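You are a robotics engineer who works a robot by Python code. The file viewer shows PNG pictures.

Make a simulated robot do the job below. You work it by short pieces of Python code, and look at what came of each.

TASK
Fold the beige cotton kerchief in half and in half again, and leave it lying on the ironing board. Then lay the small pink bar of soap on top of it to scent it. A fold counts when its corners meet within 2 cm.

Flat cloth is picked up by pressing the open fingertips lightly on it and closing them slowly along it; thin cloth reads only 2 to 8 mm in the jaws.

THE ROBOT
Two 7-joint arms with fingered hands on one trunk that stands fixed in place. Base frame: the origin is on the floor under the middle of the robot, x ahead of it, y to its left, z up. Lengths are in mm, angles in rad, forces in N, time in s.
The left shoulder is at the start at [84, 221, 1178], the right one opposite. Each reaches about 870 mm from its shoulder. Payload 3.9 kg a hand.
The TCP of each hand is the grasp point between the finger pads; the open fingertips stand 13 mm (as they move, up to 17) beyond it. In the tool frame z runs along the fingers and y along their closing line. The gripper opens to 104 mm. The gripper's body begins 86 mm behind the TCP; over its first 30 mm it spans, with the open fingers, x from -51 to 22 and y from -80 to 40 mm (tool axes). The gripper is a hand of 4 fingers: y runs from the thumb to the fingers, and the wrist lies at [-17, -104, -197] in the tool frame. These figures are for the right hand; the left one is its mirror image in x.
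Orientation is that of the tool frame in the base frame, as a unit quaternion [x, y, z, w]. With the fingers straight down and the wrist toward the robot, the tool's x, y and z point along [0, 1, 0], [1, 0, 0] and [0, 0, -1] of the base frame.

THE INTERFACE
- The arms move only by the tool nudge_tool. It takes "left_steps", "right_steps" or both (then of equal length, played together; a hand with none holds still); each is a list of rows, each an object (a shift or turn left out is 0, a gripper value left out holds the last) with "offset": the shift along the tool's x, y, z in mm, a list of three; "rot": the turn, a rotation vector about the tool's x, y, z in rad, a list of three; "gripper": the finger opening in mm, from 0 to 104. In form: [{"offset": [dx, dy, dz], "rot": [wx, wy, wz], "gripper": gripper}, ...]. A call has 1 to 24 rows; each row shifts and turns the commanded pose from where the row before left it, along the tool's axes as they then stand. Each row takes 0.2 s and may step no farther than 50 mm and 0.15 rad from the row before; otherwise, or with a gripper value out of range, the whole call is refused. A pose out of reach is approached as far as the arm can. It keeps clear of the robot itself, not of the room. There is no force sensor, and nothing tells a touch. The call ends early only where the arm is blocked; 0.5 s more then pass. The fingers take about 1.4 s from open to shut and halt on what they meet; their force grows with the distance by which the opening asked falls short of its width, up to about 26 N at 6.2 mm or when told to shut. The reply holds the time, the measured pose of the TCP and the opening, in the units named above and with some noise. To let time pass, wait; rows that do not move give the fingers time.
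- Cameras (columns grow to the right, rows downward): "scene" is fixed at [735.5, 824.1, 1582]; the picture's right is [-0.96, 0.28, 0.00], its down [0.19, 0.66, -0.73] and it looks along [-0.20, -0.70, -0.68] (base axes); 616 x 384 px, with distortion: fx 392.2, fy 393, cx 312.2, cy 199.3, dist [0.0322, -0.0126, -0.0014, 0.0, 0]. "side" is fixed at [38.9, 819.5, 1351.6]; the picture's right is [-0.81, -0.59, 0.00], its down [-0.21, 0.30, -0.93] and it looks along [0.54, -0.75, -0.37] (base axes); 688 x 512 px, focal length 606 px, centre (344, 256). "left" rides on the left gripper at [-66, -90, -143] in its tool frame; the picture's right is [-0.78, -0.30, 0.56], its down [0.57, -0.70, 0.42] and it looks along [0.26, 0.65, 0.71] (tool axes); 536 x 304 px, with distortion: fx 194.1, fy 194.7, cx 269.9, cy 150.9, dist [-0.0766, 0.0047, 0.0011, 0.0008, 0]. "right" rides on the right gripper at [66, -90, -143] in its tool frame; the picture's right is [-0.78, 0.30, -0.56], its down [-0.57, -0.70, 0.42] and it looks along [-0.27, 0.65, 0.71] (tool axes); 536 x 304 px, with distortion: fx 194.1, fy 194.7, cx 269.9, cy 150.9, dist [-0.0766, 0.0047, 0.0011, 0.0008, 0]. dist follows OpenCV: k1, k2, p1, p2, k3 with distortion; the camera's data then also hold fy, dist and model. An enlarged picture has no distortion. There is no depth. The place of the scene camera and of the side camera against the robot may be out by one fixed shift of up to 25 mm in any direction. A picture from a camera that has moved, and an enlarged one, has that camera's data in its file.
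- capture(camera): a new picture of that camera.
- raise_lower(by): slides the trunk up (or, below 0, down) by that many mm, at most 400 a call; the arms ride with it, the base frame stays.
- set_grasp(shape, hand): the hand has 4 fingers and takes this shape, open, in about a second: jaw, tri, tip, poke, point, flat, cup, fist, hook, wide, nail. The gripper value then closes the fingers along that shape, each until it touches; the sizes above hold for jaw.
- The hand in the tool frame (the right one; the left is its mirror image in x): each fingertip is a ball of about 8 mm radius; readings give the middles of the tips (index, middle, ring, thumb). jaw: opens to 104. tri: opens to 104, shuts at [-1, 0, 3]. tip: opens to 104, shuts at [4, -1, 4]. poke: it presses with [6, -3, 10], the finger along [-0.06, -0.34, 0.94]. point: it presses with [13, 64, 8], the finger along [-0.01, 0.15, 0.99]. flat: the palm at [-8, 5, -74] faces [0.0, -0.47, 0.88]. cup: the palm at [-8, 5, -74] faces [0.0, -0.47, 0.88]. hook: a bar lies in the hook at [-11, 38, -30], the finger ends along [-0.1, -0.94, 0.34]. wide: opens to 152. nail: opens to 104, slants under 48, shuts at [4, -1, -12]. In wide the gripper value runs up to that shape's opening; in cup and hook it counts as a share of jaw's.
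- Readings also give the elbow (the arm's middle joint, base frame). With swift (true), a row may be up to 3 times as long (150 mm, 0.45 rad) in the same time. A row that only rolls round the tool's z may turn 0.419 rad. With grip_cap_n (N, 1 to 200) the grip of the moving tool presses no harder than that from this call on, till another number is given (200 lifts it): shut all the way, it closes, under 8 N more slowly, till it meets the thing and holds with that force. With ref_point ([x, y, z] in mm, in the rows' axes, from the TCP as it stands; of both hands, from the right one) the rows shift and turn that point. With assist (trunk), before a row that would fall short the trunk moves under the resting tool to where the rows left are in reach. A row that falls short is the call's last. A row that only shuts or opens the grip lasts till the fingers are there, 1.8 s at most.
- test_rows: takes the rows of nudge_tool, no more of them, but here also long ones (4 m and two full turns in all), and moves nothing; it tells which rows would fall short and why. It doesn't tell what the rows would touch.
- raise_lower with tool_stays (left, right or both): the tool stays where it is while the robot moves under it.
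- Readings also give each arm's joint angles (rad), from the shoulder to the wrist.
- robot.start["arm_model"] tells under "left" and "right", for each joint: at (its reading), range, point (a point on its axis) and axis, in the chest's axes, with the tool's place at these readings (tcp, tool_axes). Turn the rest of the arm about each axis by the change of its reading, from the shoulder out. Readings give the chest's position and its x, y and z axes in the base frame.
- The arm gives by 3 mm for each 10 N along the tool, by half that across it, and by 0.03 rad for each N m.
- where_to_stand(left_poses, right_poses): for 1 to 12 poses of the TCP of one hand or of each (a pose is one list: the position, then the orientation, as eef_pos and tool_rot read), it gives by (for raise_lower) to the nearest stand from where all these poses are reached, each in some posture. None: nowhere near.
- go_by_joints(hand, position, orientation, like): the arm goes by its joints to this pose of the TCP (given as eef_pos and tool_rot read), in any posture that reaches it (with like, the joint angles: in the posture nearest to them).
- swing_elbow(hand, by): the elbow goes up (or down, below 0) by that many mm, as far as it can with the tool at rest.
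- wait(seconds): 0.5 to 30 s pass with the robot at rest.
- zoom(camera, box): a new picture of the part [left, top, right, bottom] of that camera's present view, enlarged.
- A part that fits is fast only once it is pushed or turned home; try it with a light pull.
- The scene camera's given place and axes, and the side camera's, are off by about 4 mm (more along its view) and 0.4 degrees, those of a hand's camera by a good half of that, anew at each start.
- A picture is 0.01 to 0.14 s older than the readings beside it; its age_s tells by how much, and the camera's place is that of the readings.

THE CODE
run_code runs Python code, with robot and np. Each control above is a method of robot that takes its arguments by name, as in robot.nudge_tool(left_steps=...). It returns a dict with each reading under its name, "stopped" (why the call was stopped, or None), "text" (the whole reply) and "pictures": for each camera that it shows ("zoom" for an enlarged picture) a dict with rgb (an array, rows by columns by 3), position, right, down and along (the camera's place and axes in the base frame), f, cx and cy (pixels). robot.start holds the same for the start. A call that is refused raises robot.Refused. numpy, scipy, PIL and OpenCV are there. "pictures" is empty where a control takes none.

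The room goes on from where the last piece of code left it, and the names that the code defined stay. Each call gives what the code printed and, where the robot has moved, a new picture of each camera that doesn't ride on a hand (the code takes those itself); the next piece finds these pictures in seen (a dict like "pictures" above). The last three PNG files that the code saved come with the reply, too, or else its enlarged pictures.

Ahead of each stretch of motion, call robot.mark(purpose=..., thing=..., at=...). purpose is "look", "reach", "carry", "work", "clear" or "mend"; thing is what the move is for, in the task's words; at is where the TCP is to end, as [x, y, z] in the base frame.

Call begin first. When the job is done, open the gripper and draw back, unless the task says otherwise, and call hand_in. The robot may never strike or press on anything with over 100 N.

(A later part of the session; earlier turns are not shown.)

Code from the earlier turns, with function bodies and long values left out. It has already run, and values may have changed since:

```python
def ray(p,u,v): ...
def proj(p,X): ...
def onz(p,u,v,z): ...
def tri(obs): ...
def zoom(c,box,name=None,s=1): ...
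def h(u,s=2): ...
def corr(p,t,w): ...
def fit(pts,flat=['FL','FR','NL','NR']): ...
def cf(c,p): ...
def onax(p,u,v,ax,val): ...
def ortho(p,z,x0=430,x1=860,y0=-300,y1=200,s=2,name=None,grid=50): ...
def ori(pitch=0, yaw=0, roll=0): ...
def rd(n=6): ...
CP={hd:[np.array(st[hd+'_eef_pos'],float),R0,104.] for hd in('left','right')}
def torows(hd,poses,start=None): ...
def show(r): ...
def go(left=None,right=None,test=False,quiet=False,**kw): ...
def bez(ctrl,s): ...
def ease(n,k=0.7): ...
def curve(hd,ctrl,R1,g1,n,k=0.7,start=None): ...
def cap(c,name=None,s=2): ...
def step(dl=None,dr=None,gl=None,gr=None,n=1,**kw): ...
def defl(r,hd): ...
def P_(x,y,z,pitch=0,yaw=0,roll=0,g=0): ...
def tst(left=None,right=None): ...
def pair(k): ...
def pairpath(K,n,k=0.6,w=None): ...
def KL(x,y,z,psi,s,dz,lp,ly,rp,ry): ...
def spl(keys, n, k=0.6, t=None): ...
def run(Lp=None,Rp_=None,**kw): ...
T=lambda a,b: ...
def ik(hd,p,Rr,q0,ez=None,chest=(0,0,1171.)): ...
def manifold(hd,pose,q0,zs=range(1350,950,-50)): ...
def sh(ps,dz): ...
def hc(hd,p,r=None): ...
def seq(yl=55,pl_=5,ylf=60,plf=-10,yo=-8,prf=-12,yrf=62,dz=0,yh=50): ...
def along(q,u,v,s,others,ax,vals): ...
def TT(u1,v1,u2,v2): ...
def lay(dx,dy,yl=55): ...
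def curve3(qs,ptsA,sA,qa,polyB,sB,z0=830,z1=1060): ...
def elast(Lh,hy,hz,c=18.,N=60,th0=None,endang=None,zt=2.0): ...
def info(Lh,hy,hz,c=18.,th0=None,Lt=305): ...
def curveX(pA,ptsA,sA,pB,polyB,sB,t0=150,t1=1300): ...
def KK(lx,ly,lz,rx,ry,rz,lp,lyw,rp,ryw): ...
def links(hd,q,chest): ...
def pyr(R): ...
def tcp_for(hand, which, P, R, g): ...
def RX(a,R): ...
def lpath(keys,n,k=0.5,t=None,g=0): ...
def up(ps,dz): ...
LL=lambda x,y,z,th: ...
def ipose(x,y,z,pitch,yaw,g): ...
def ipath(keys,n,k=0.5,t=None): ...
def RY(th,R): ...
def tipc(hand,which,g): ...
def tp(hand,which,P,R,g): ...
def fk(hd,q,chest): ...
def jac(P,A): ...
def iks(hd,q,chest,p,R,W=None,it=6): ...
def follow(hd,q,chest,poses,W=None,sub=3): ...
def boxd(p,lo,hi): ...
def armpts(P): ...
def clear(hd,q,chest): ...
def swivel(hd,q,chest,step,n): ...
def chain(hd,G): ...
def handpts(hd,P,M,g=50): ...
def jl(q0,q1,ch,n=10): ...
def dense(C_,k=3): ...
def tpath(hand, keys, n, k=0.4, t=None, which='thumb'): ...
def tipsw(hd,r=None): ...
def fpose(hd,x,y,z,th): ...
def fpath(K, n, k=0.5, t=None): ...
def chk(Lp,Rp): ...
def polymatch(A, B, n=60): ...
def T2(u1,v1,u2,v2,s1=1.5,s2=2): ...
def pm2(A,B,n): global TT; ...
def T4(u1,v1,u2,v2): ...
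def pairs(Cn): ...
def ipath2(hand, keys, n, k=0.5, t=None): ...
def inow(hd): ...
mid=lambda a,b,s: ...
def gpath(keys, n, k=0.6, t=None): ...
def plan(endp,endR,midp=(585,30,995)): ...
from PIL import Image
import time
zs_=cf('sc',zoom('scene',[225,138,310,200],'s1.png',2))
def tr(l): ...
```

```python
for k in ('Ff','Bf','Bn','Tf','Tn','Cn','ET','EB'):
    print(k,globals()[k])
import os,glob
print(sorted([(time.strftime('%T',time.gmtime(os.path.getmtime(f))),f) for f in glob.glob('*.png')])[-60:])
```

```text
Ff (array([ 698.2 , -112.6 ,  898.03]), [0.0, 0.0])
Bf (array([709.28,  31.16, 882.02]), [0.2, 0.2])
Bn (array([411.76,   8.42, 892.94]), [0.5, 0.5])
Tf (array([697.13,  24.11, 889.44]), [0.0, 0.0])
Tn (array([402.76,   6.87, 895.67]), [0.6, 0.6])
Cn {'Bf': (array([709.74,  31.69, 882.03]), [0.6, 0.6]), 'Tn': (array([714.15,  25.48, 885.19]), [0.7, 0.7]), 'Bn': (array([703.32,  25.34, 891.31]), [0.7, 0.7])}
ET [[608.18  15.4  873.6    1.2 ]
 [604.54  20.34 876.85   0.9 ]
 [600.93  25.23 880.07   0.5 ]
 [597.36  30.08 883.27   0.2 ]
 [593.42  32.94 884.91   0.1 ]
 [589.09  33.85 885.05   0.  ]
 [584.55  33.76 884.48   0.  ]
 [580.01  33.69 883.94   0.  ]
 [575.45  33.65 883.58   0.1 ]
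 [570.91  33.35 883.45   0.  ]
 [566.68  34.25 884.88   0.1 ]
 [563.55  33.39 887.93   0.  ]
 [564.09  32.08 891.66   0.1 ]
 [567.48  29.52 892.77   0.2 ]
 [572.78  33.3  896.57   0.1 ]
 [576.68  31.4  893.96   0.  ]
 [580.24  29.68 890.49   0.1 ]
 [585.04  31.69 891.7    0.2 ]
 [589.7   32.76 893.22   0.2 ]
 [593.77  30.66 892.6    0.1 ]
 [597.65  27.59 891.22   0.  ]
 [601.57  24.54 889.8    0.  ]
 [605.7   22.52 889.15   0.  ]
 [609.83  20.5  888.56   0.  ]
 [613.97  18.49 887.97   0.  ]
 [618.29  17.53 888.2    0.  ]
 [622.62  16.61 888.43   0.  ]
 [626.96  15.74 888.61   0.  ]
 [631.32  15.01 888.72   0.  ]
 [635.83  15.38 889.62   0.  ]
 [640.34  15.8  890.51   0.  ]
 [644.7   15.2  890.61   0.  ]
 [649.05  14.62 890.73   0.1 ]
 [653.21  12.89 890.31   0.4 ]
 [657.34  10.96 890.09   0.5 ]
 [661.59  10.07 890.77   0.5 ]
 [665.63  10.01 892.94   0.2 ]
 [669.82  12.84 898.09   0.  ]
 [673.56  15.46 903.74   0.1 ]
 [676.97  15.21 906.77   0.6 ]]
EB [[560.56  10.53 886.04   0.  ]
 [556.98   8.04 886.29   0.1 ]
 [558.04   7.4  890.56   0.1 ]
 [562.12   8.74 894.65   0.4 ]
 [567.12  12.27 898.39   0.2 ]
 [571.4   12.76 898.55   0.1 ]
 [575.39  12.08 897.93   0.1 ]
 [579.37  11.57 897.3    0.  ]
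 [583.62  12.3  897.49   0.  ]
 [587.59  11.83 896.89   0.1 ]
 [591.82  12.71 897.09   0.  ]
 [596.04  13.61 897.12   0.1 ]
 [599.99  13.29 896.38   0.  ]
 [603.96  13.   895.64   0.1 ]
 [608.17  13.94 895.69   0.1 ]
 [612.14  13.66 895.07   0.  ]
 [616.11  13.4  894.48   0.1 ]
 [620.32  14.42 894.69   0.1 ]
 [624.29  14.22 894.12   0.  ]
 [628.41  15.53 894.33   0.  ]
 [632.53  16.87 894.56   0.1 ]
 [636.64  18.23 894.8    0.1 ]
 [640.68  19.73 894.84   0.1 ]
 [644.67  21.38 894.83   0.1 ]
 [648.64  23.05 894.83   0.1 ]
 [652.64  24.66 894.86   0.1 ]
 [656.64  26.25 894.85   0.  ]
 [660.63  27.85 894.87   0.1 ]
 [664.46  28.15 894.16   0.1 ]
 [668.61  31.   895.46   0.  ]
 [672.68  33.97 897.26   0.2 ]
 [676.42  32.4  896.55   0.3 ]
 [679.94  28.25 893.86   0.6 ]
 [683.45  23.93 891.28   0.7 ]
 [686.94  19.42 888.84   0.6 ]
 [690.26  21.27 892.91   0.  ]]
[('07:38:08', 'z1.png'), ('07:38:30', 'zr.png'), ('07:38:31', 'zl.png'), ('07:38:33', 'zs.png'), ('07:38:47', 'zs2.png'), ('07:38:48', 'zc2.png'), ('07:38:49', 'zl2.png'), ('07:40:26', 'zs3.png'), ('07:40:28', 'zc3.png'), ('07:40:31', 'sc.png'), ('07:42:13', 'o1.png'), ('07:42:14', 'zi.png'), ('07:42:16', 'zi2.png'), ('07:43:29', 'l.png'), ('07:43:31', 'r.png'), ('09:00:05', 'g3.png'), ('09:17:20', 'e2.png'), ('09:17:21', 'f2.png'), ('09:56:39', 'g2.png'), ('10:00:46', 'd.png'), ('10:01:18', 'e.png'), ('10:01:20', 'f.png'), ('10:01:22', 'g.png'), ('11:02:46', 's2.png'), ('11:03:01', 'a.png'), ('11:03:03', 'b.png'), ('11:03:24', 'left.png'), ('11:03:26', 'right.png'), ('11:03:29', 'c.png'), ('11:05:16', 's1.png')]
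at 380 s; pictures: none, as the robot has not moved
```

```python
PR0,RR0,g0=CP['right']; print(PR0,g0)
V1=(np.array([490,-238,968.]),ori(55,10),g0)
V2=(np.array([540,-295,1025.]),ori(50,27),g0)
Rp1=gpath([(PR0,RR0,g0),V1],5)
Rp2=gpath([V1,V2],5)
for V in (V1,V2):
    c=V[0]+V[1].apply([66,-90,-143]); d=np.array([708,-120,888])-c
    print('cam',c.round(),'wrist',(V[0]+V[1].apply([-17,-104,-197])).round(),'az',np.degrees(np.arctan2(d[1],d[0])).round(),'el',np.degrees(np.arctan2(-d[2],np.hypot(*d[:2]))).round())
chk(None,list(Rp1)); chk(None,list(Rp1)+list(Rp2))
zi=zoom('scene',[205,85,330,165],'zi.png',1.5)
```

```text
[ 430. -150.  935.] 60.0
cam [ 312. -206.  974.] wrist [ 276. -297.  996.] az 12.0 el 12.0
cam [ 361. -316. 1046.] wrist [ 356. -412. 1072.] az 29.0 el 22.0
right {'cup': 65, 'cab': 442, 'brd': 164, 'cam': 164} lim 0.37 E [58.0, -504.0, 1159.0] [-0.21  1.37 -0.62  2.08 -1.47 -0.76  2.5 ]
Traceback (most recent call last):
  File "code228", line 9, in <module>
    chk(None,list(Rp1)); chk(None,list(Rp1)+list(Rp2))
    ~~~^^^^^^^^^^^^^^^^
  File "code174", line 18, in chk
    assert m['cup']>100 and m['cab']>90 and m['cam']>40
           ^^^^^^^^^^^^^^^^^^^^^^^^^^^^^^^^^^^^^^^^^^^^
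AssertionError
at 380 s; pictures: none, as the robot has not moved
```

```python
import io,contextlib
def camof(V,hd='right'):
    c=V[0]+V[1].apply([66 if hd=='right' else -66,-90,-143]); d=np.array([708,-120,888])-c
    return 'cam %s az %.0f el %.0f phi %.0f dist %.0f'%(c.round(),np.degrees(np.arctan2(d[1],d[0])),np.degrees(np.arctan2(-d[2],np.hypot(*d[:2]))),np.degrees(np.arctan2(-d[2],d[1])),np.linalg.norm(d))
for p,o in [((500,-340,990),(55,0,0)),((500,-380,1000),(60,-20,0)),((500,-380,1000),(70,-20,0)),((530,-330,1000),(70,0,0)),((530,-300,1000),(60,0,-30)),((530,-300,1000),(60,0,30)),((520,-340,1010),(60,-15,-30)),((520,-340,1010),(60,-15,30)),((520,-280,1010),(70,0,-60)),((520,-280,1010),(70,0,60))]:
    V=(np.array(p,float),ori(*o),g0)
    print(p,o,camof(V))
    try: chk(None,list(gpath([(PR0,RR0,g0),V],10)))
    except AssertionError: print('   no')
```

```text
(500, -340, 990) (55, 0, 0) cam [ 330. -277.  996.] az 23 el 15 phi 35 dist 424
right {'cup': 4, 'cab': 423, 'brd': 178, 'cam': 164} lim 0.35 E [48.0, -512.0, 1219.0] [-0.4   1.57 -0.42  2.04 -1.33 -0.86  2.63]
   no
(500, -380, 1000) (60, -20, 0) cam [ 362. -263.  992.] az 22 el 15 phi 36 dist 389
right {'cup': 82, 'cab': 425, 'brd': 173, 'cam': 139} lim 0.36 E [20.0, -495.0, 1143.0] [-0.4   1.27 -0.39  2.07 -1.17 -1.06  2.22]
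   no
(500, -380, 1000) (70, -20, 0) cam [ 366. -264.  962.] az 23 el 11 phi 27 dist 379
right {'cup': 104, 'cab': 448, 'brd': 152, 'cam': 114} lim 0.38 E [27.0, -488.0, 1121.0] [-0.33  1.21 -0.47  1.95 -1.39 -1.16  2.34]
(530, -330, 1000) (70, 0, 0) cam [ 364. -267.  962.] az 23 el 11 phi 27 dist 381
right {'cup': 73, 'cab': 432, 'brd': 134, 'cam': 115} lim 0.32 E [62.0, -501.0, 1151.0] [-0.18  1.34 -0.56  1.87 -1.59 -0.99  2.69]
   no
(530, -300, 1000) (60, 0, -30) cam [ 360. -250.  961.] az 20 el 11 phi 29 dist 379
right {'cup': 59, 'cab': 402, 'brd': 165, 'cam': 118} lim 0.37 E [65.0, -505.0, 1165.0] [-0.18  1.39 -0.55  2.04 -1.35 -0.8   1.93]
   no
(530, -300, 1000) (60, 0, 30) cam [ 360. -241. 1024.] az 19 el 20 phi 48 dist 393
right {'cup': 87, 'cab': 418, 'brd': 148, 'cam': 165} lim 0.07 E [48.0, -496.0, 1137.0] [-0.25  1.28 -0.49  1.98 -1.36 -0.83  2.93]
   no
(520, -340, 1010) (60, -15, -30) cam [ 369. -248.  971.] az 21 el 13 phi 33 dist 372
right {'cup': 85, 'cab': 399, 'brd': 177, 'cam': 119} lim 0.34 E [48.0, -497.0, 1139.0] [-0.25  1.29 -0.5   2.11 -1.13 -0.98  1.63]
   no
(520, -340, 1010) (60, -15, 30) cam [ 371. -239. 1034.] az 20 el 22 phi 51 dist 386
right {'cup': 117, 'cab': 416, 'brd': 162, 'cam': 165} lim 0.35 E [25.0, -482.0, 1108.0] [-0.33  1.15 -0.42  2.05 -1.19 -0.99  2.65]
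(520, -280, 1010) (70, 0, -60) cam [ 354. -281.  937.] az 25 el 7 phi 17 dist 392
right {'cup': 37, 'cab': 411, 'brd': 167, 'cam': 107} lim 0.37 E [76.0, -510.0, 1186.0] [-0.12  1.47 -0.62  2.05 -1.56 -0.78  1.63]
   no
(520, -280, 1010) (70, 0, 60) cam [ 354. -216. 1046.] az 15 el 23 phi 59 dist 399
right {'cup': 149, 'cab': 438, 'brd': 141, 'cam': 178} lim 0.0 E [16.0, -442.0, 1050.0] [-0.3   0.91 -0.44  1.98 -1.42 -0.9   3.  ]
at 380 s; pictures: none, as the robot has not moved
```

```python
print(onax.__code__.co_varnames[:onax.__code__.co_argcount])
zl=robot.zoom(camera='left',box=[400,0,536,110])['pictures']['zoom']
Image.fromarray(zl['rgb']).save('zl.png'); print(zl['rgb'].shape)
PL0,RL0,gl0=CP['left']
for p,o in [((740,-150,1000),(55,0,0)),((730,-150,1005),(50,0,0)),((720,-150,1005),(55,-15,0)),((720,-130,1005),(55,0,30)),((720,-130,1005),(55,0,-30)),((700,-140,1010),(55,10,0))]:
    V=(np.array(p,float),ori(*o),104.)
    print(p,o,camof(V,'left'),'wrist',(V[0]+V[1].apply([17,-104,-197])).round(),'thumb',(V[0]+V[1].apply([0,-60,1])).round())
    try: chk(list(gpath([(PL0,RL0,104.),(np.array([620,0,1015.]),mid(RL0,V[1],.5),104.),V],12)),None)
    except AssertionError: print('   no')
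```

```text
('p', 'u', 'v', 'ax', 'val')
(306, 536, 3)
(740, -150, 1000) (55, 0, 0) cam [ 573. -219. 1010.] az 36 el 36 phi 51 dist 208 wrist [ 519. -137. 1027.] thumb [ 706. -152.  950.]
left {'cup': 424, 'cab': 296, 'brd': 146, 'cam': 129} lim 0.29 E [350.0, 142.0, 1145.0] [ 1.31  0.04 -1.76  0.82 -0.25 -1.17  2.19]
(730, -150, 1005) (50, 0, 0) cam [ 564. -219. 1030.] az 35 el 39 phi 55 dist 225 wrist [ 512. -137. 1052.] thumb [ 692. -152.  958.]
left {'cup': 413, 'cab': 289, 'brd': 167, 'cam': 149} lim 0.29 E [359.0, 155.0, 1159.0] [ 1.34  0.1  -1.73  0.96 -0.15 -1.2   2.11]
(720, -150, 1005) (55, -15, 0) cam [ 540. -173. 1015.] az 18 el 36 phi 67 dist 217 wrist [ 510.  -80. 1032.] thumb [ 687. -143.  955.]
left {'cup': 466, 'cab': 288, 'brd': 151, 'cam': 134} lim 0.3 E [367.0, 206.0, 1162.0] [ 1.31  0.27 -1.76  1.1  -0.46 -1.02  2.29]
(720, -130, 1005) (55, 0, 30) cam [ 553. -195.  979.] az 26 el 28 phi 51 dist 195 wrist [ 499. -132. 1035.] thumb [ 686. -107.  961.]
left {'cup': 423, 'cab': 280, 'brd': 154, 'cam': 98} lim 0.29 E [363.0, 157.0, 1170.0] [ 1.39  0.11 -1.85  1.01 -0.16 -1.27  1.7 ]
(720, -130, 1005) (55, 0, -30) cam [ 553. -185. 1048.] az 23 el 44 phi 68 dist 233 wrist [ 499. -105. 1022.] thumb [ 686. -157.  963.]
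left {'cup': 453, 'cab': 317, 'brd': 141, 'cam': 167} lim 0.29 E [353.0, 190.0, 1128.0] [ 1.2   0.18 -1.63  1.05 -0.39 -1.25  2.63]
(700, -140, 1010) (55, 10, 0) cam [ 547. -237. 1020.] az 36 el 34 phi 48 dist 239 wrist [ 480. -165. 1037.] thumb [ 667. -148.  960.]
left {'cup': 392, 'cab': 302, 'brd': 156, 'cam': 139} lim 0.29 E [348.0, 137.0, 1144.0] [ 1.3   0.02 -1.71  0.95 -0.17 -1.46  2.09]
at 382 s; pictures: zl.png
```

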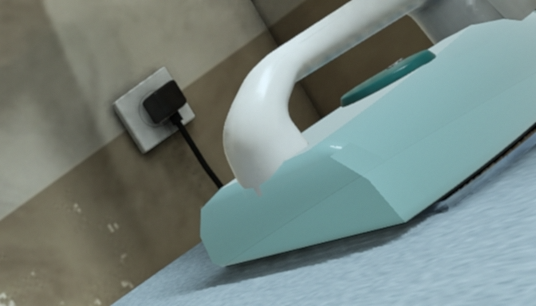

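```python
for nm,(u,v,x) in {'heel near bottom':(405,222,585),'heel far bottom':(220,266,695),'heel top near':(335,146,600),'handle base':(258,190,640),'handle rear':(224,130,640),'handle bend':(255,65,640),'handle top':(340,5,640)}.items():
    print(nm,np.round(onax(zl,u,v,0,x),0))
print(tipsw('right'))
```

```text
heel near bottom [ 585. -257.  886.]
heel far bottom [ 695. -257.  888.]
heel top near [ 600. -265.  948.]
handle base [ 640. -256.  942.]
handle rear [ 640. -258.  995.]
handle bend [ 640. -302. 1021.]
handle top [ 640. -376. 1021.]
[[ 454.12 -139.88  962.2 ]
 [ 390.07 -160.24  960.29]
 [ 380.41 -179.34  961.37]
 [ 409.4  -150.03  902.83]]
at 382 s; pictures: none, as the robot has not moved
```

```python
VL=(np.array([720,-135,1010.]),ori(56,6,20),104.)
print(camof(VL,'left'),'wrist',(VL[0]+VL[1].apply([17,-104,-197])).round())
Lp=list(gpath([(PL0,RL0,104.),(np.array([630,0,1022.]),mid(RL0,VL[1],.5),104.),VL],12))
VR=(np.array([350,-190,925.]),ori(58,0),g0)
Rp=list(gpath([(PR0,RR0,g0),VR],6)); Rp=Rp+[Rp[-1]]*6
for p,R,g in Lp: print(p.round(),(p+R.apply([0,-60,1])).round(),(p+R.apply([-66,-90,-143])).round())
chk(Lp,Rp)
```

```text
cam [ 560. -220.  993.] az 34 el 31 phi 47 dist 207 wrist [ 499. -154. 1037.]
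[531. 110. 995.] [490. 119. 951.] [ 355.   82. 1032.]
[ 546.   95. 1001.] [506. 104. 957.] [ 371.   63. 1035.]
[ 564.   76. 1008.] [525.  85. 964.] [ 390.   38. 1038.]
[ 585.   53. 1015.] [546.  63. 970.] [ 411.    9. 1040.]
[ 607.   28. 1020.] [569.  38. 975.] [ 434.  -22. 1040.]
[ 629.    1. 1022.] [592.  11. 976.] [ 457.  -56. 1036.]
[ 650.  -27. 1022.] [613. -16. 975.] [ 480.  -90. 1029.]
[ 670.  -54. 1021.] [633. -44. 974.] [ 502. -124. 1022.]
[ 687.  -80. 1019.] [651. -69. 972.] [ 522. -155. 1014.]
[ 701. -103. 1016.] [666. -92. 969.] [ 538. -182. 1006.]
[ 713. -122. 1013.] [ 678. -110.  965.] [ 552. -204.  999.]
[ 720. -135. 1010.] [ 686. -123.  962.] [ 560. -220.  993.]
left {'cup': 403, 'cab': 283, 'brd': 155, 'cam': 112} lim 0.29 E [354.0, 136.0, 1159.0] [ 1.37  0.03 -1.81  0.91 -0.13 -1.34  1.83]
right {'cup': 119, 'cab': 519, 'brd': 207, 'cam': 203} lim 0.34 E [-11.0, -474.0, 1109.0] [-0.44  1.16 -0.88  2.17 -1.71 -1.17  2.25]
at 382 s; pictures: none, as the robot has not moved
```

```python
for p,o in [((370,-150,905),(60,0)),((370,-160,900),(62,-12)),((380,-170,900),(66,-15))]:
    VR=(np.array(p,float),ori(*o),g0)
    Rp=list(gpath([(PR0,RR0,g0),VR],6)); Rp=Rp+[Rp[-1]]*6
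    print(p,o,(VR[0]+VR[1].apply([0,-39,3])).round(),(VR[0]+VR[1].apply([10,36,5])).round()); chk(None,Rp)
```

```text
(370, -150, 905) (60, 0) [ 353. -151.  870.] [ 392. -139.  933.]
right {'cup': 169, 'cab': 519, 'brd': 204, 'cam': 200} lim 0.39 E [0.0, -444.0, 1057.0] [-0.33  0.96 -0.95  2.04 -1.76 -1.15  2.18]
(370, -160, 900) (62, -12) [ 354. -158.  864.] [ 393. -153.  929.]
right {'cup': 181, 'cab': 520, 'brd': 204, 'cam': 198} lim 0.4 E [-14.0, -409.0, 1025.0] [-0.35  0.79 -0.96  1.97 -1.76 -1.3   2.07]
(380, -170, 900) (66, -15) [ 367. -168.  863.] [ 401. -164.  931.]
right {'cup': 182, 'cab': 521, 'brd': 203, 'cam': 196} lim 0.41 E [-7.0, -401.0, 1016.0] [-0.33  0.75 -0.94  1.9  -1.79 -1.35  2.1 ]
at 382 s; pictures: none, as the robot has not moved
```

```python
VR=(np.array([372,-160,908.]),ori(61,-10),g0)
Rp=list(gpath([(PR0,RR0,g0),VR],6)); Rp=Rp+[Rp[-1]]*6
chk(Lp,Rp)
robot.mark(purpose='look',thing='beige cotton kerchief',at=[720,-135,1010])
r=run(Lp,Rp)
pL=robot.capture(camera='left')['pictures']['left']
Image.fromarray(pL['rgb']).resize((1072,608),Image.LANCZOS).save('left.png')
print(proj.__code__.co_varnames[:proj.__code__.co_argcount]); print(proj(pL,np.array([710,-120,888.])))
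```

```text
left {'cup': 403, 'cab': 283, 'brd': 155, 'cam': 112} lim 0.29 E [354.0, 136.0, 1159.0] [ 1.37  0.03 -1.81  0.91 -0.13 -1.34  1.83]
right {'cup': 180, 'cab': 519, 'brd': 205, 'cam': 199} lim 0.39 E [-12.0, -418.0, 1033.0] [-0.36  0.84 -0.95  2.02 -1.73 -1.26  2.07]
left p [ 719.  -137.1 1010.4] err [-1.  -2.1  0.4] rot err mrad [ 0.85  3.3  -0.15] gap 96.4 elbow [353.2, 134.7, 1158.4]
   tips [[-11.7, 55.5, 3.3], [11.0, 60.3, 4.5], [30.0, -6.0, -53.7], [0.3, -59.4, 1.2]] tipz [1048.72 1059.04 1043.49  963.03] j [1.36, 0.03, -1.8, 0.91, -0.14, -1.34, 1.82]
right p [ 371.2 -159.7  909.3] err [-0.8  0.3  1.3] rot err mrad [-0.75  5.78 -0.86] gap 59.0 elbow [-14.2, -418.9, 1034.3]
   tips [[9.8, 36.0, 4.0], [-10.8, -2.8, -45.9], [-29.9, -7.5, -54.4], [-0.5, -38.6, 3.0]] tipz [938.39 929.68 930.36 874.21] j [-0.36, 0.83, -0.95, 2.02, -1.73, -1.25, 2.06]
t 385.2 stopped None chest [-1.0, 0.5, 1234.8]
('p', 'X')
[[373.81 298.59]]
at 385 s; pictures: scene, side, left.png
```

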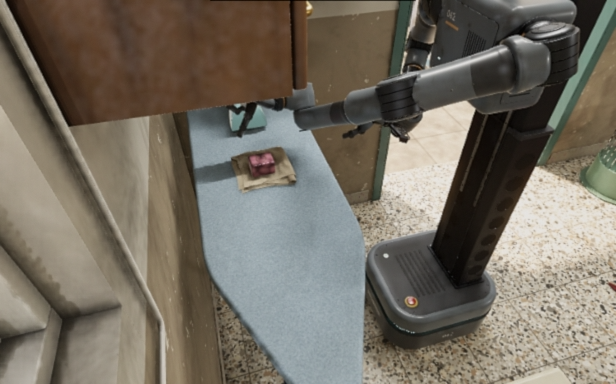

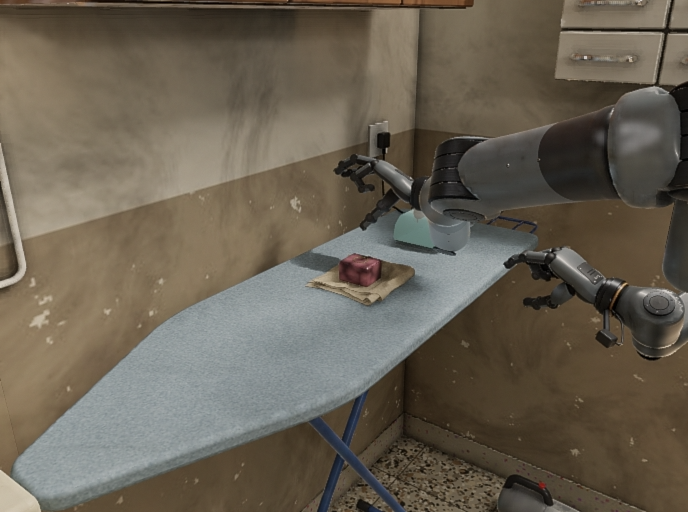

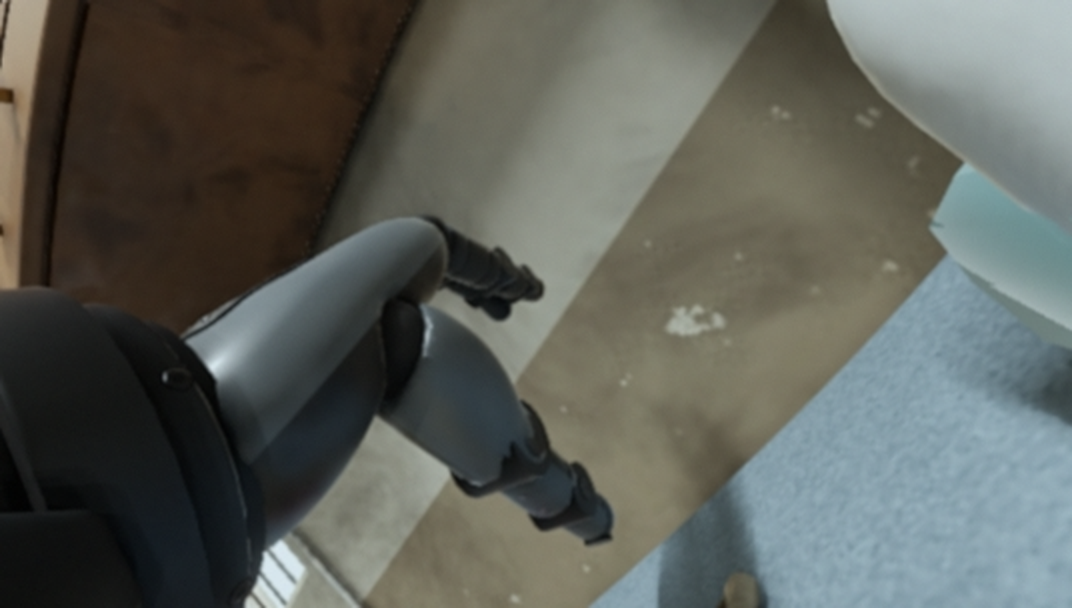

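```python
zq=zoom('left',[330,256,415,304],'q.png',2)
for X_ in ([718,-120,893],[701,-120,885],[690,-122,881]): print(X_,proj(pL,np.array(X_,float)),proj(zq,np.array(X_,float))*2)
```

```text
[718, -120, 893] [[368.19 287.44]] [[465.5  368.69]]
[701, -120, 885] [[377.97 310.09]] [[594.62 646.21]]
[690, -122, 881] [[385.85 324.61]] [[702.52 836.92]]
at 387 s; pictures: q.png
```

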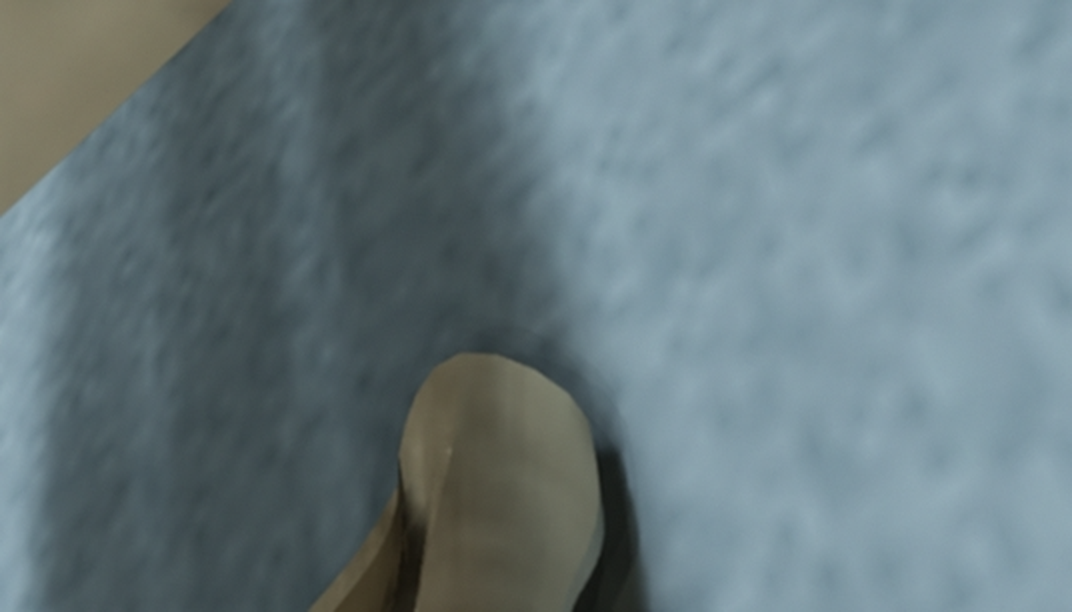

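```python
PLa,RLa,_=CP['left']; camp=PLa+RLa.apply([-66,-90,-143])
def pv(P_,R_,X_):
    d=R_.inv().apply(np.array(X_,float)-P_)-np.array([-66,-90,-143.])
    rr_=np.array([-0.78,-0.30,0.56]);dd=np.array([0.57,-0.70,0.42]);aa=np.array([0.26,0.65,0.71])
    return (np.array([270,151])+194*np.array([d@rr_,d@dd])/(d@aa)).round()
print(pv(PLa,RLa,(701,-120,885)))
for o,dc in [((45,6,20),(0,0,3)),((46,8,15),(0,0,3)),((46,10,10),(0,0,3)),((47,12,20),(0,0,0))]:
    R_=ori(*o); P_=camp+np.array(dc)-R_.apply([-66,-90,-143])
    print(o,P_.round(),'thumb',(P_+R_.apply([0,-60,1])).round(),pv(P_,R_,(701,-120,885)),pv(P_,R_,(680,-124,881)))
    chk(list(gpath([(PLa,RLa,104.),(P_,R_,104.)],4)),None)
```

```text
[389. 326.]
(45, 6, 20) [ 714. -125.  983.] thumb [ 672. -116.  942.] [362. 269.] [375. 294.]
left {'cup': 395, 'cab': 303, 'brd': 158, 'cam': 113} lim 0.43 E [351.0, 137.0, 1155.0] [ 1.34  0.03 -1.73  0.92  0.   -1.32  1.72]
(46, 8, 15) [ 712. -121.  979.] thumb [ 670. -118.  936.] [353. 268.] [364. 294.]
left {'cup': 400, 'cab': 306, 'brd': 154, 'cam': 113} lim 0.43 E [350.0, 140.0, 1149.0] [ 1.31  0.03 -1.72  0.93 -0.03 -1.35  1.81]
(46, 10, 10) [ 709. -118.  972.] thumb [ 667. -120.  929.] [343. 263.] [351. 288.]
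left {'cup': 403, 'cab': 308, 'brd': 148, 'cam': 113} lim 0.43 E [348.0, 142.0, 1142.0] [ 1.29  0.03 -1.7   0.93 -0.05 -1.38  1.9 ]
(47, 12, 20) [ 705. -111.  985.] thumb [ 663. -106.  943.] [375. 256.] [387. 281.]
left {'cup': 392, 'cab': 306, 'brd': 157, 'cam': 112} lim 0.41 E [348.0, 134.0, 1150.0] [ 1.32  0.01 -1.72  0.92 -0.   -1.44  1.73]
at 387 s; pictures: none, as the robot has not moved
```

```python
R_=ori(45,8,20); P_=camp+np.array([0,0,3.])-R_.apply([-66,-90,-143])
robot.mark(purpose='look',thing='beige cotton kerchief',at=[float(x) for x in P_.round()])
r=run(list(gpath([(PLa,RLa,104.),(P_,R_,104.)],3)),None)
zq=zoom('left',[322,228,412,304],'q.png',2)
for X_ in ([718,-120,893],[701,-120,885],[690,-122,881]): print(X_,proj(zq,np.array(X_,float))*2)
ps4=cf('sc',zoom('scene',[226,148,254,172],'c.png',1.5))
```

```text
left p [ 709.6 -120.8  982.6] err [-1.41 -1.48 -0.48] rot err mrad [ 1.75  1.62 -5.99] gap 96.4 elbow [348.8, 136.9, 1150.9]
   tips [[-11.7, 55.5, 3.3], [11.0, 60.3, 4.5], [30.0, -6.0, -53.7], [0.3, -59.4, 1.2]] tipz [1014.1  1023.81 1023.88  941.83] j [1.33, 0.03, -1.71, 0.94, -0.0, -1.37, 1.7]
right p [ 371.2 -160.2  909.3] err [-0.8 -0.2  1.3] rot err mrad [-0.75  5.78 -0.86] gap 59.0 elbow [-12.6, -416.2, 1032.4]
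   tips [[9.8, 36.0, 4.0], [-10.8, -2.8, -45.9], [-29.9, -7.5, -54.4], [-0.5, -38.6, 3.0]] tipz [938.39 929.68 930.36 874.21] j [-0.36, 0.83, -0.95, 2.02, -1.73, -1.25, 2.06]
t 388.8 stopped None chest [0.5, -0.2, 1234.4]
[718, -120, 893] [[380.8   77.13]]
[701, -120, 885] [[448.86 213.33]]
[690, -122, 881] [[503.96 301.86]]
at 389 s; pictures: scene, side, q.png, c.png
```

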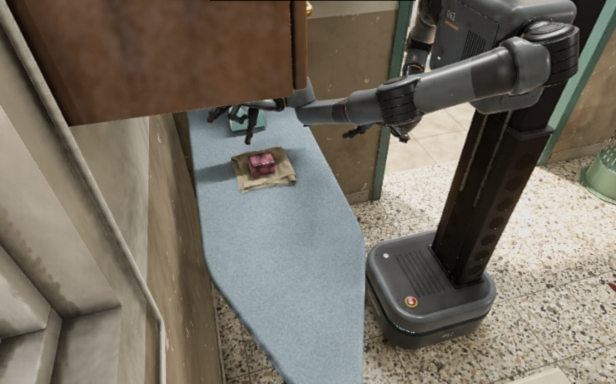

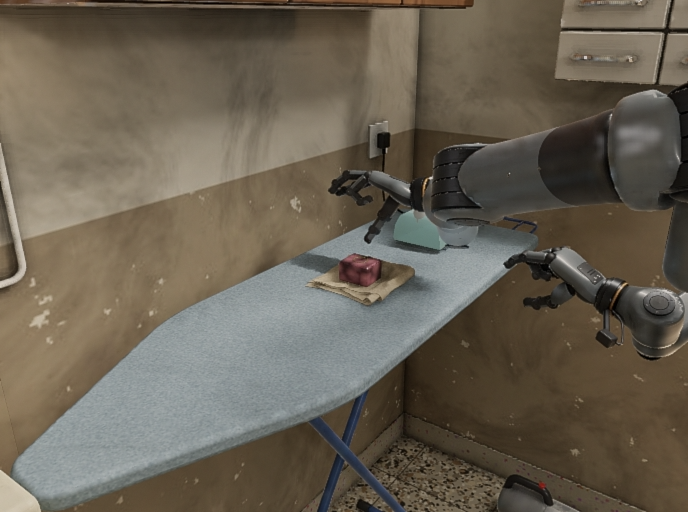

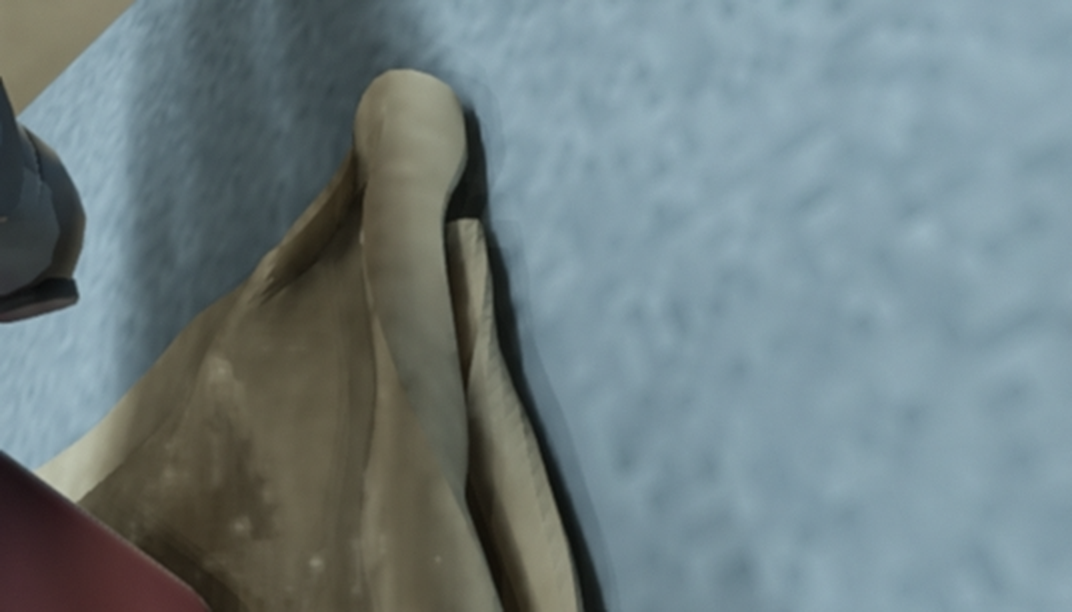

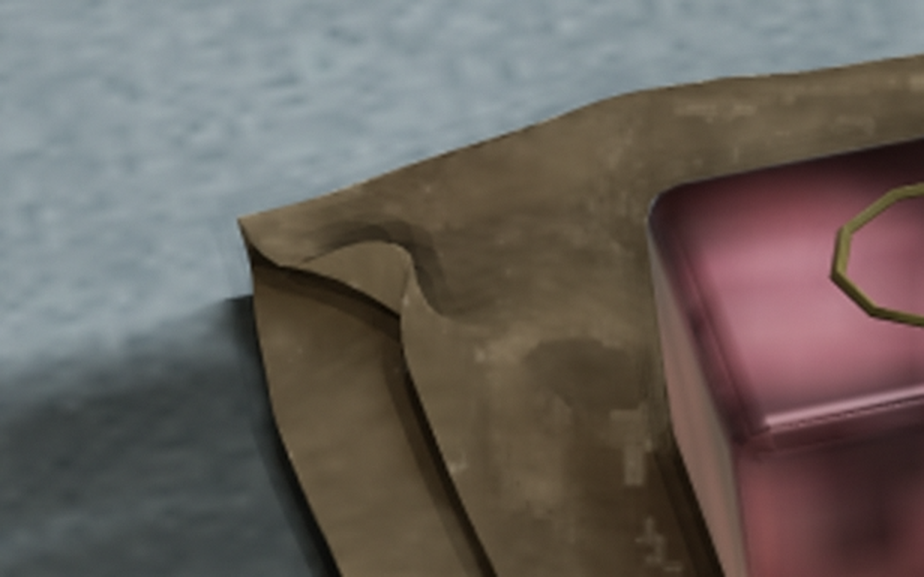

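```python
zq2=zoom('left',[342,230,384,266],'q2.png',2)
try:
    zqc=hc('left',zq); zq2c=hc('left',zq2)
except Exception as ex:
    print('hc',ex); zqc=zq; zq2c=zq2
print(np.array(zq['position']).round(1),np.array(zqc['position']).round(1))
for X_ in ([718,-120,893],[701,-120,885],[715.6,17.5,882]): print(X_,proj(zqc,np.array(X_,float))*2,proj(zq2c,np.array(X_,float))*2)
for uv in [(365,95),(380,75),(395,68),(425,73),(455,92),(467,140)]:
    print(uv,tri([(zqc,uv[0]/2,uv[1]/2),(ps4,240/1.5,218/1.5)]))
for z_ in (882,884,886,888): print(z_,onz(zqc,478/2,220/2,z_).round(1),onz(zqc,455/2,221/2,z_).round(1))
```

```text
[ 557.8 -220.7  996. ] [ 555.9 -222.7  996.5]
[718, -120, 893] [[368.76  80.37]] [[280.86 140.25]]
[701, -120, 885] [[434.87 214.69]] [[427.98 439.04]]
[715.6, 17.5, 882] [[-91.31 554.17]] [[-742.88 1195.11]]
(365, 95) (array([ 717.27, -119.08,  893.31]), [1.1, 1.1])
(380, 75) (array([ 717.99, -121.71,  892.47]), [0.1, 0.1])
(395, 68) (array([ 718.16, -123.64,  891.4 ]), [0.5, 0.5])
(425, 73) (array([ 717.75, -126.42,  888.94]), [0.0, 0.0])
(455, 92) (array([ 716.78, -128.4 ,  886.3 ]), [1.3, 1.3])
(467, 140) (array([ 714.73, -127.08,  884.69]), [4.3, 4.3])
882 [ 699.9 -124.   882. ] [ 702.  -120.3  882. ]
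884 [ 697.3 -125.7  884. ] [ 699.4 -122.1  884. ]
886 [ 694.8 -127.4  886. ] [ 696.9 -123.9  886. ]
888 [ 692.3 -129.1  888. ] [ 694.3 -125.7  888. ]
at 391 s; pictures: q2.png
```

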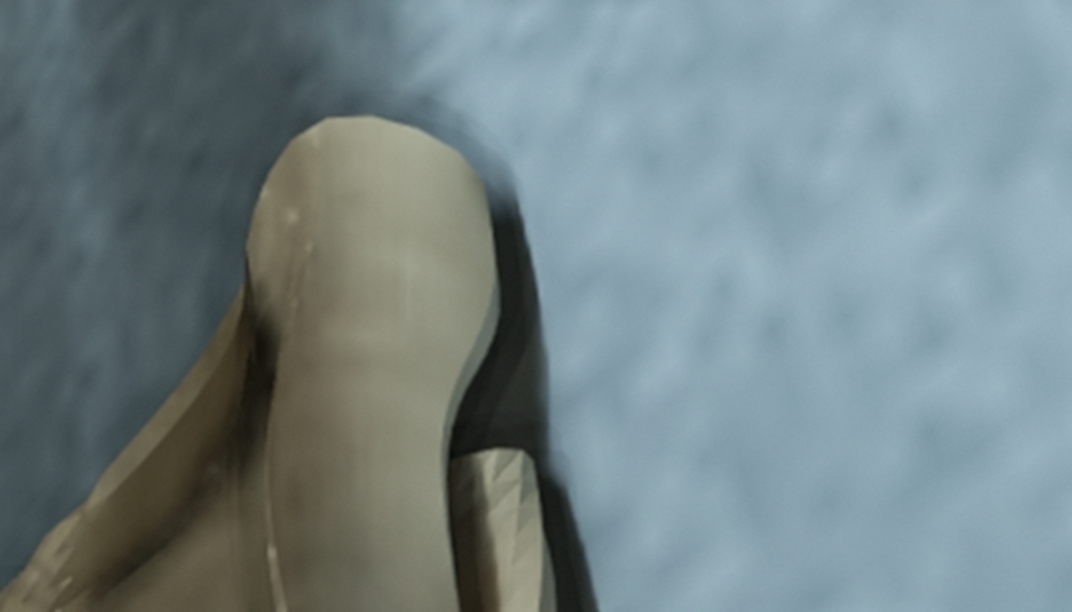

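```python
robot.mark(purpose='mend',thing='beige cotton kerchief',at=[716,-120,895])
rg=robot.set_grasp(shape='poke',hand='left')
print(rg['text'][:1500])
for nm,(u,v) in {'a':(375,222),'b':(640,172),'c':(700,298),'d':(430,352)}.items(): print(nm,onz(zs_,u/2,v/2,928).round())
for k in ('RD','RE','RL','RR'):
    try: print(k,globals()[k].as_matrix().round(2).tolist())
    except Exception as ex: print(k,ex)
z2=zoom('side',[320,150,470,300],'s2.png',1.5)
```

```text
time_s: 392.7
left_eef_pos: [709.5, -120.7, 982.6]
left_tool_rot: [0.637, 0.653, 0.388, 0.132]
left_finger_gap: 0.0
left_shape: poke
left_fingertips: [[-7.1, 2.3, 3.9], [10.7, -2.7, -42.9], [30.0, -6.8, -48.4], [-15.9, 1.0, -35.4]]
left_joint angles: [1.326, 0.031, -1.71, 0.941, -0.003, -1.37, 1.705]
left_elbow: [348.8, 136.9, 1150.9]
right_eef_pos: [371.2, -160.1, 909.4]
right_tool_rot: [0.651, 0.566, 0.317, 0.393]
right_finger_gap: 59.0
right_shape: tip
right_fingertips: [[9.8, 36.0, 4.0], [-10.8, -2.8, -45.9], [-29.9, -7.5, -54.4], [-0.5, -38.6, 3.0]]
right_joint angles: [-0.361, 0.833, -0.946, 2.021, -1.73, -1.255, 2.058]
right_elbow: [-12.6, -416.2, 1032.4]
trunk travel left (down, up): [-688.0, 252.0]
chest position: [0.5, 0.0, 1234.4]
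chest axes: [[1.0, 0.0, -0.0001], [0.0, 1.0, 0.0001], [0.0001, -0.0001, 1.0]]
a [672. -64. 928.]
b [612. -66. 928.]
c [609. -17. 928.]
d [669. -15. 928.]
RD [[-0.17, 0.98, -0.07], [0.98, 0.17, -0.01], [0.0, -0.07, -1.0]]
RE [[-0.5, 0.87, 0.0], [0.87, 0.5, 0.0], [0.0, 0.0, -1.0]]
RL [[0.04, 0.92, -0.38], [0.94, -0.16, -0.3], [-0.34, -0.35, -0.87]]
RR [[0.0, 0.93, -0.37], [0.98, 0.07, 0.16], [0.17, -0.37, -0.91]]
at 393 s; pictures: scene, side, s2.png
```

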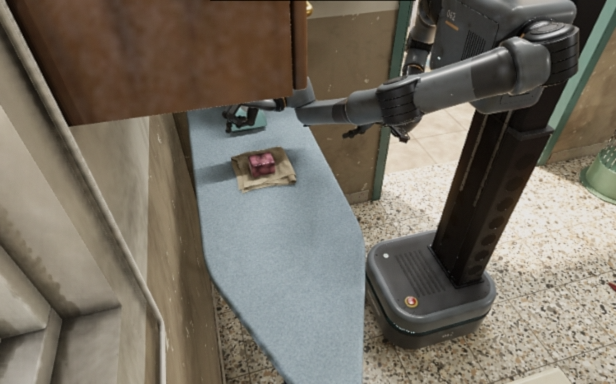

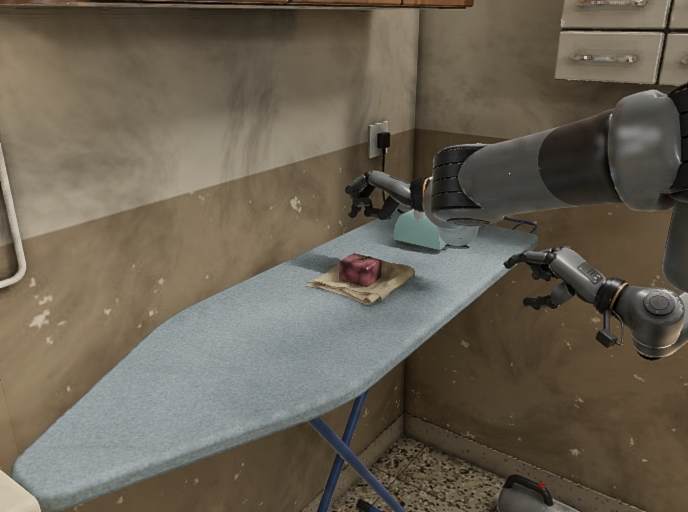

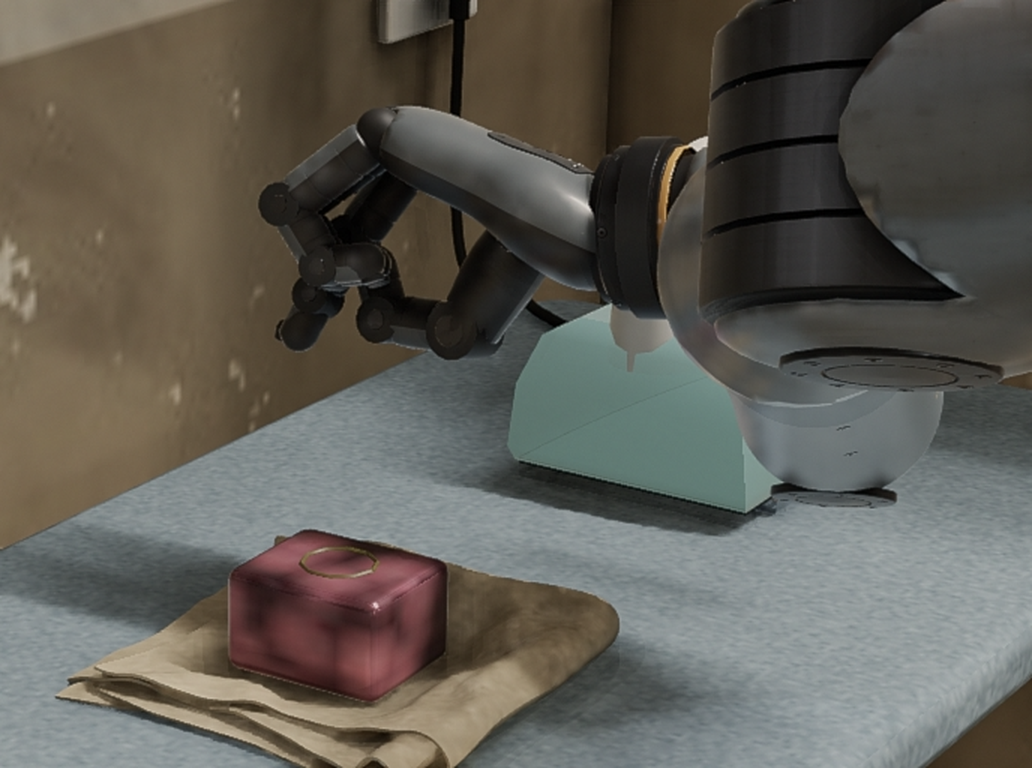

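```python
TIP=np.array([-7.1,2.3,3.9]); RP=ori(18,0,0)
def pk(I,R_=RP): return (np.array(I,float)-R_.apply(TIP),R_,104.)
Pn,Rn,_=CP['left']
Lp=list(gpath([(Pn,Rn,104.),pk((719,-120,945),mid(Rn,RP,0.65)),pk((717.5,-120,906))],7))
for p,R,g in Lp: print((p+R.apply(TIP)).round(),'knuckle',(p+R.apply([0,-50,-55])).round(),'ring',(p+R.apply([30,-7,-48])).round(),'cam',(p+R.apply([-66,-90,-143])).round())
chk(Lp,None)
r=run(Lp,None); print(tipsw('left')[0])
pL=robot.capture(camera='left')['pictures']['left']; uv=np.ravel(proj(pL,np.array([705,-120,888.]))); print(uv)
zq=zoom('left',[int(uv[0])-50,int(uv[1])-40,int(uv[0])+50,int(uv[1])+30],'q.png',2)
ps4=cf('sc',zoom('scene',[226,144,258,172],'c.png',1.5))
```

```text
[ 717. -123.  973.] knuckle [ 639. -130.  984.] ring [ 672. -103. 1015.] cam [ 562. -216. 1002.]
[ 718. -122.  963.] knuckle [ 641. -126.  980.] ring [ 678.  -98. 1006.] cam [ 565. -210. 1012.]
[ 719. -120.  950.] knuckle [ 644. -122.  976.] ring [683. -92. 995.] cam [ 571. -201. 1023.]
[ 719. -120.  936.] knuckle [ 646. -119.  968.] ring [687. -88. 982.] cam [ 577. -194. 1025.]
[ 719. -120.  923.] knuckle [ 648. -117.  959.] ring [689. -86. 970.] cam [ 581. -189. 1022.]
[ 718. -120.  913.] knuckle [ 649. -116.  951.] ring [691. -84. 959.] cam [ 584. -185. 1020.]
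[ 718. -120.  906.] knuckle [ 649. -115.  946.] ring [691. -83. 952.] cam [ 586. -182. 1018.]
left {'cup': 396, 'cab': 276, 'brd': 151, 'cam': 121} lim 0.46 E [355.0, 178.0, 1137.0] [ 1.22  0.15 -1.5   1.01  0.29 -1.04  1.66]
left p [ 712.1 -112.7  909.9] err [-1.77  0.28  0.98] rot err mrad [ 1.99 -2.42 -4.53] gap 0.0 elbow [358.0, 182.2, 1135.0]
   tips [[-7.1, -0.2, 3.4], [10.9, -3.6, -45.9], [30.3, -6.4, -54.7], [-7.1, -3.4, -40.1]] tipz [906.67 952.3  959.62 947.01] j [1.22, 0.16, -1.49, 1.02, 0.28, -1.04, 1.66]
right p [ 371.3 -159.9  909.3] err [-0.7  0.1  1.3] rot err mrad [-0.75  5.78 -0.86] gap 59.0 elbow [-12.6, -416.2, 1032.4]
   tips [[9.8, 36.0, 4.0], [-10.8, -2.8, -45.9], [-29.9, -7.5, -54.4], [-0.5, -38.6, 3.0]] tipz [938.39 929.68 930.36 874.21] j [-0.36, 0.83, -0.95, 2.02, -1.73, -1.25, 2.06]
t 394.5 stopped None chest [0.7, 0.2, 1234.7]
[ 713.17 -119.8   906.67]
[292.58 202.76]
at 395 s; pictures: scene, side, q.png, c.png
```

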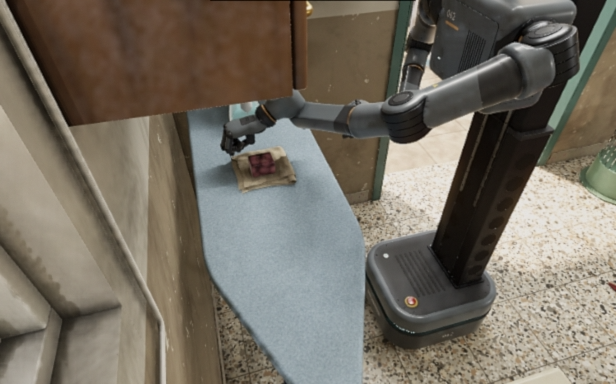

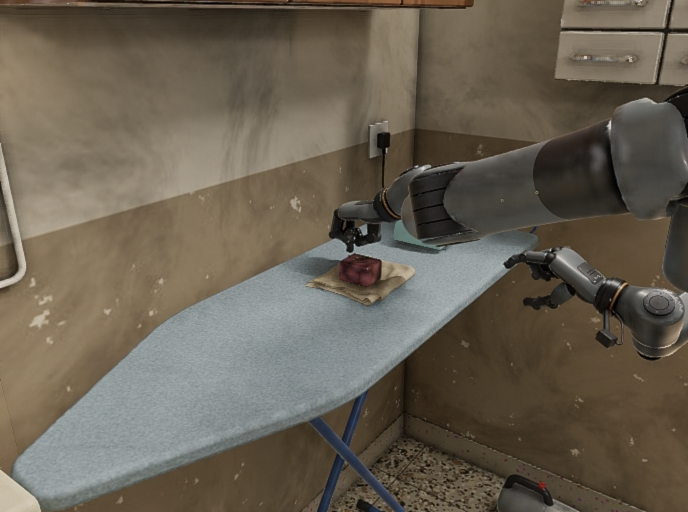

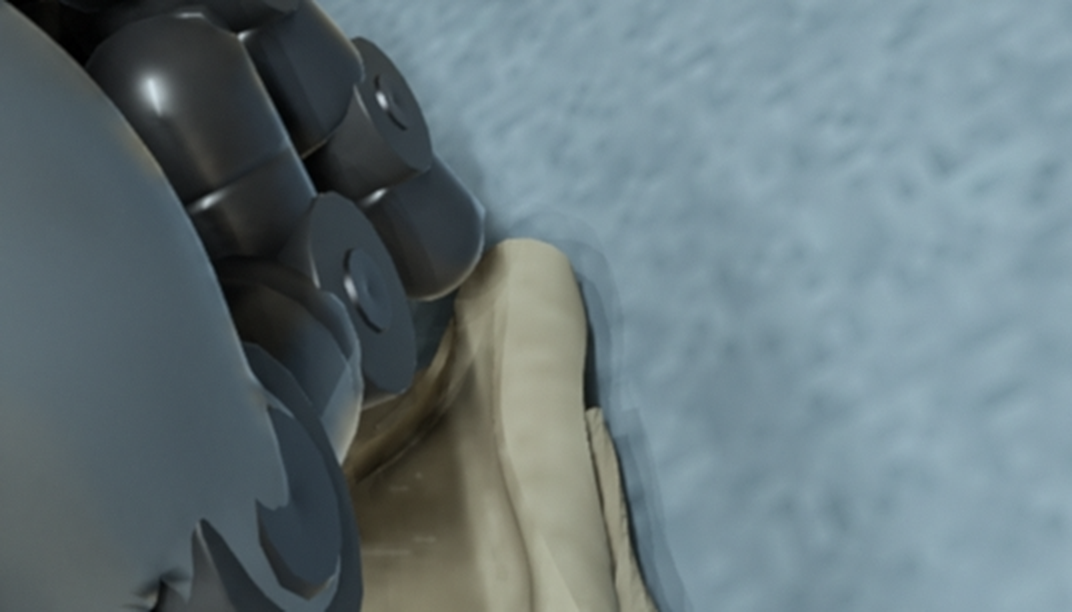

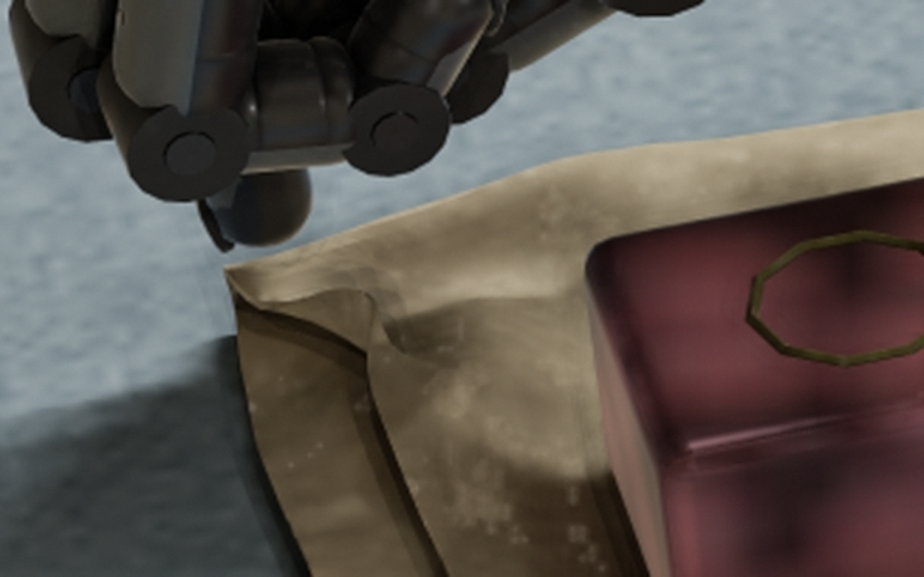

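```python
zq3c=hc('left',zq)
print('lower end',tri([(zq3c,598/2,408/2),(zqc,478/2,220/2)]),[onz(zq3c,598/2,408/2,z_).round(1) for z_ in (882,884)])
robot.mark(purpose='mend',thing='beige cotton kerchief',at=[706,-112,894])
Lp=[pk(I) for I in [(719.5,-119,899),(720,-119,893.5),(719.8,-119,890.6),(718,-119,890.4),(715,-119,890.4),(712,-119,890.5),(710,-119,890.7)]]
r=run(Lp,None); print(tipsw('left')[0])
zq=zoom('left',[240,160,340,230],'q.png',2)
ps4=cf('sc',zoom('scene',[226,144,258,172],'c.png',1.5))
z1=zoom('scene',[225,138,310,200],'s1.png',2)
```

```text
lower end (array([ 699.54, -123.98,  882.1 ]), [0.2, 0.2]) [array([ 699.4, -123.8,  882. ]), array([ 697.7, -124.7,  884. ])]
left p [ 705.2 -112.4  895.8] err [-1.17 -0.42  2.18] rot err mrad [ 3.19 -4.01 -2.88] gap 0.0 elbow [356.0, 182.5, 1131.5]
   tips [[-7.1, -0.2, 3.4], [10.9, -3.6, -45.9], [30.3, -6.4, -54.7], [-7.1, -3.4, -40.1]] tipz [892.56 938.19 945.52 932.88] j [1.21, 0.16, -1.53, 1.02, 0.26, -1.03, 1.7]
right p [ 371.2 -160.1  909.3] err [-0.8 -0.1  1.3] rot err mrad [-0.75  5.78 -0.86] gap 59.0 elbow [-9.9, -419.7, 1033.4]
   tips [[9.8, 36.0, 4.0], [-10.8, -2.8, -45.9], [-29.9, -7.5, -54.4], [-0.5, -38.6, 3.0]] tipz [938.39 929.68 930.36 874.21] j [-0.36, 0.83, -0.95, 2.02, -1.73, -1.25, 2.06]
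t 396.2 stopped None chest [0.1, 0.3, 1235.4]
[ 706.29 -119.5   892.56]
at 396 s; pictures: scene, side, q.png, c.png, s1.png
```

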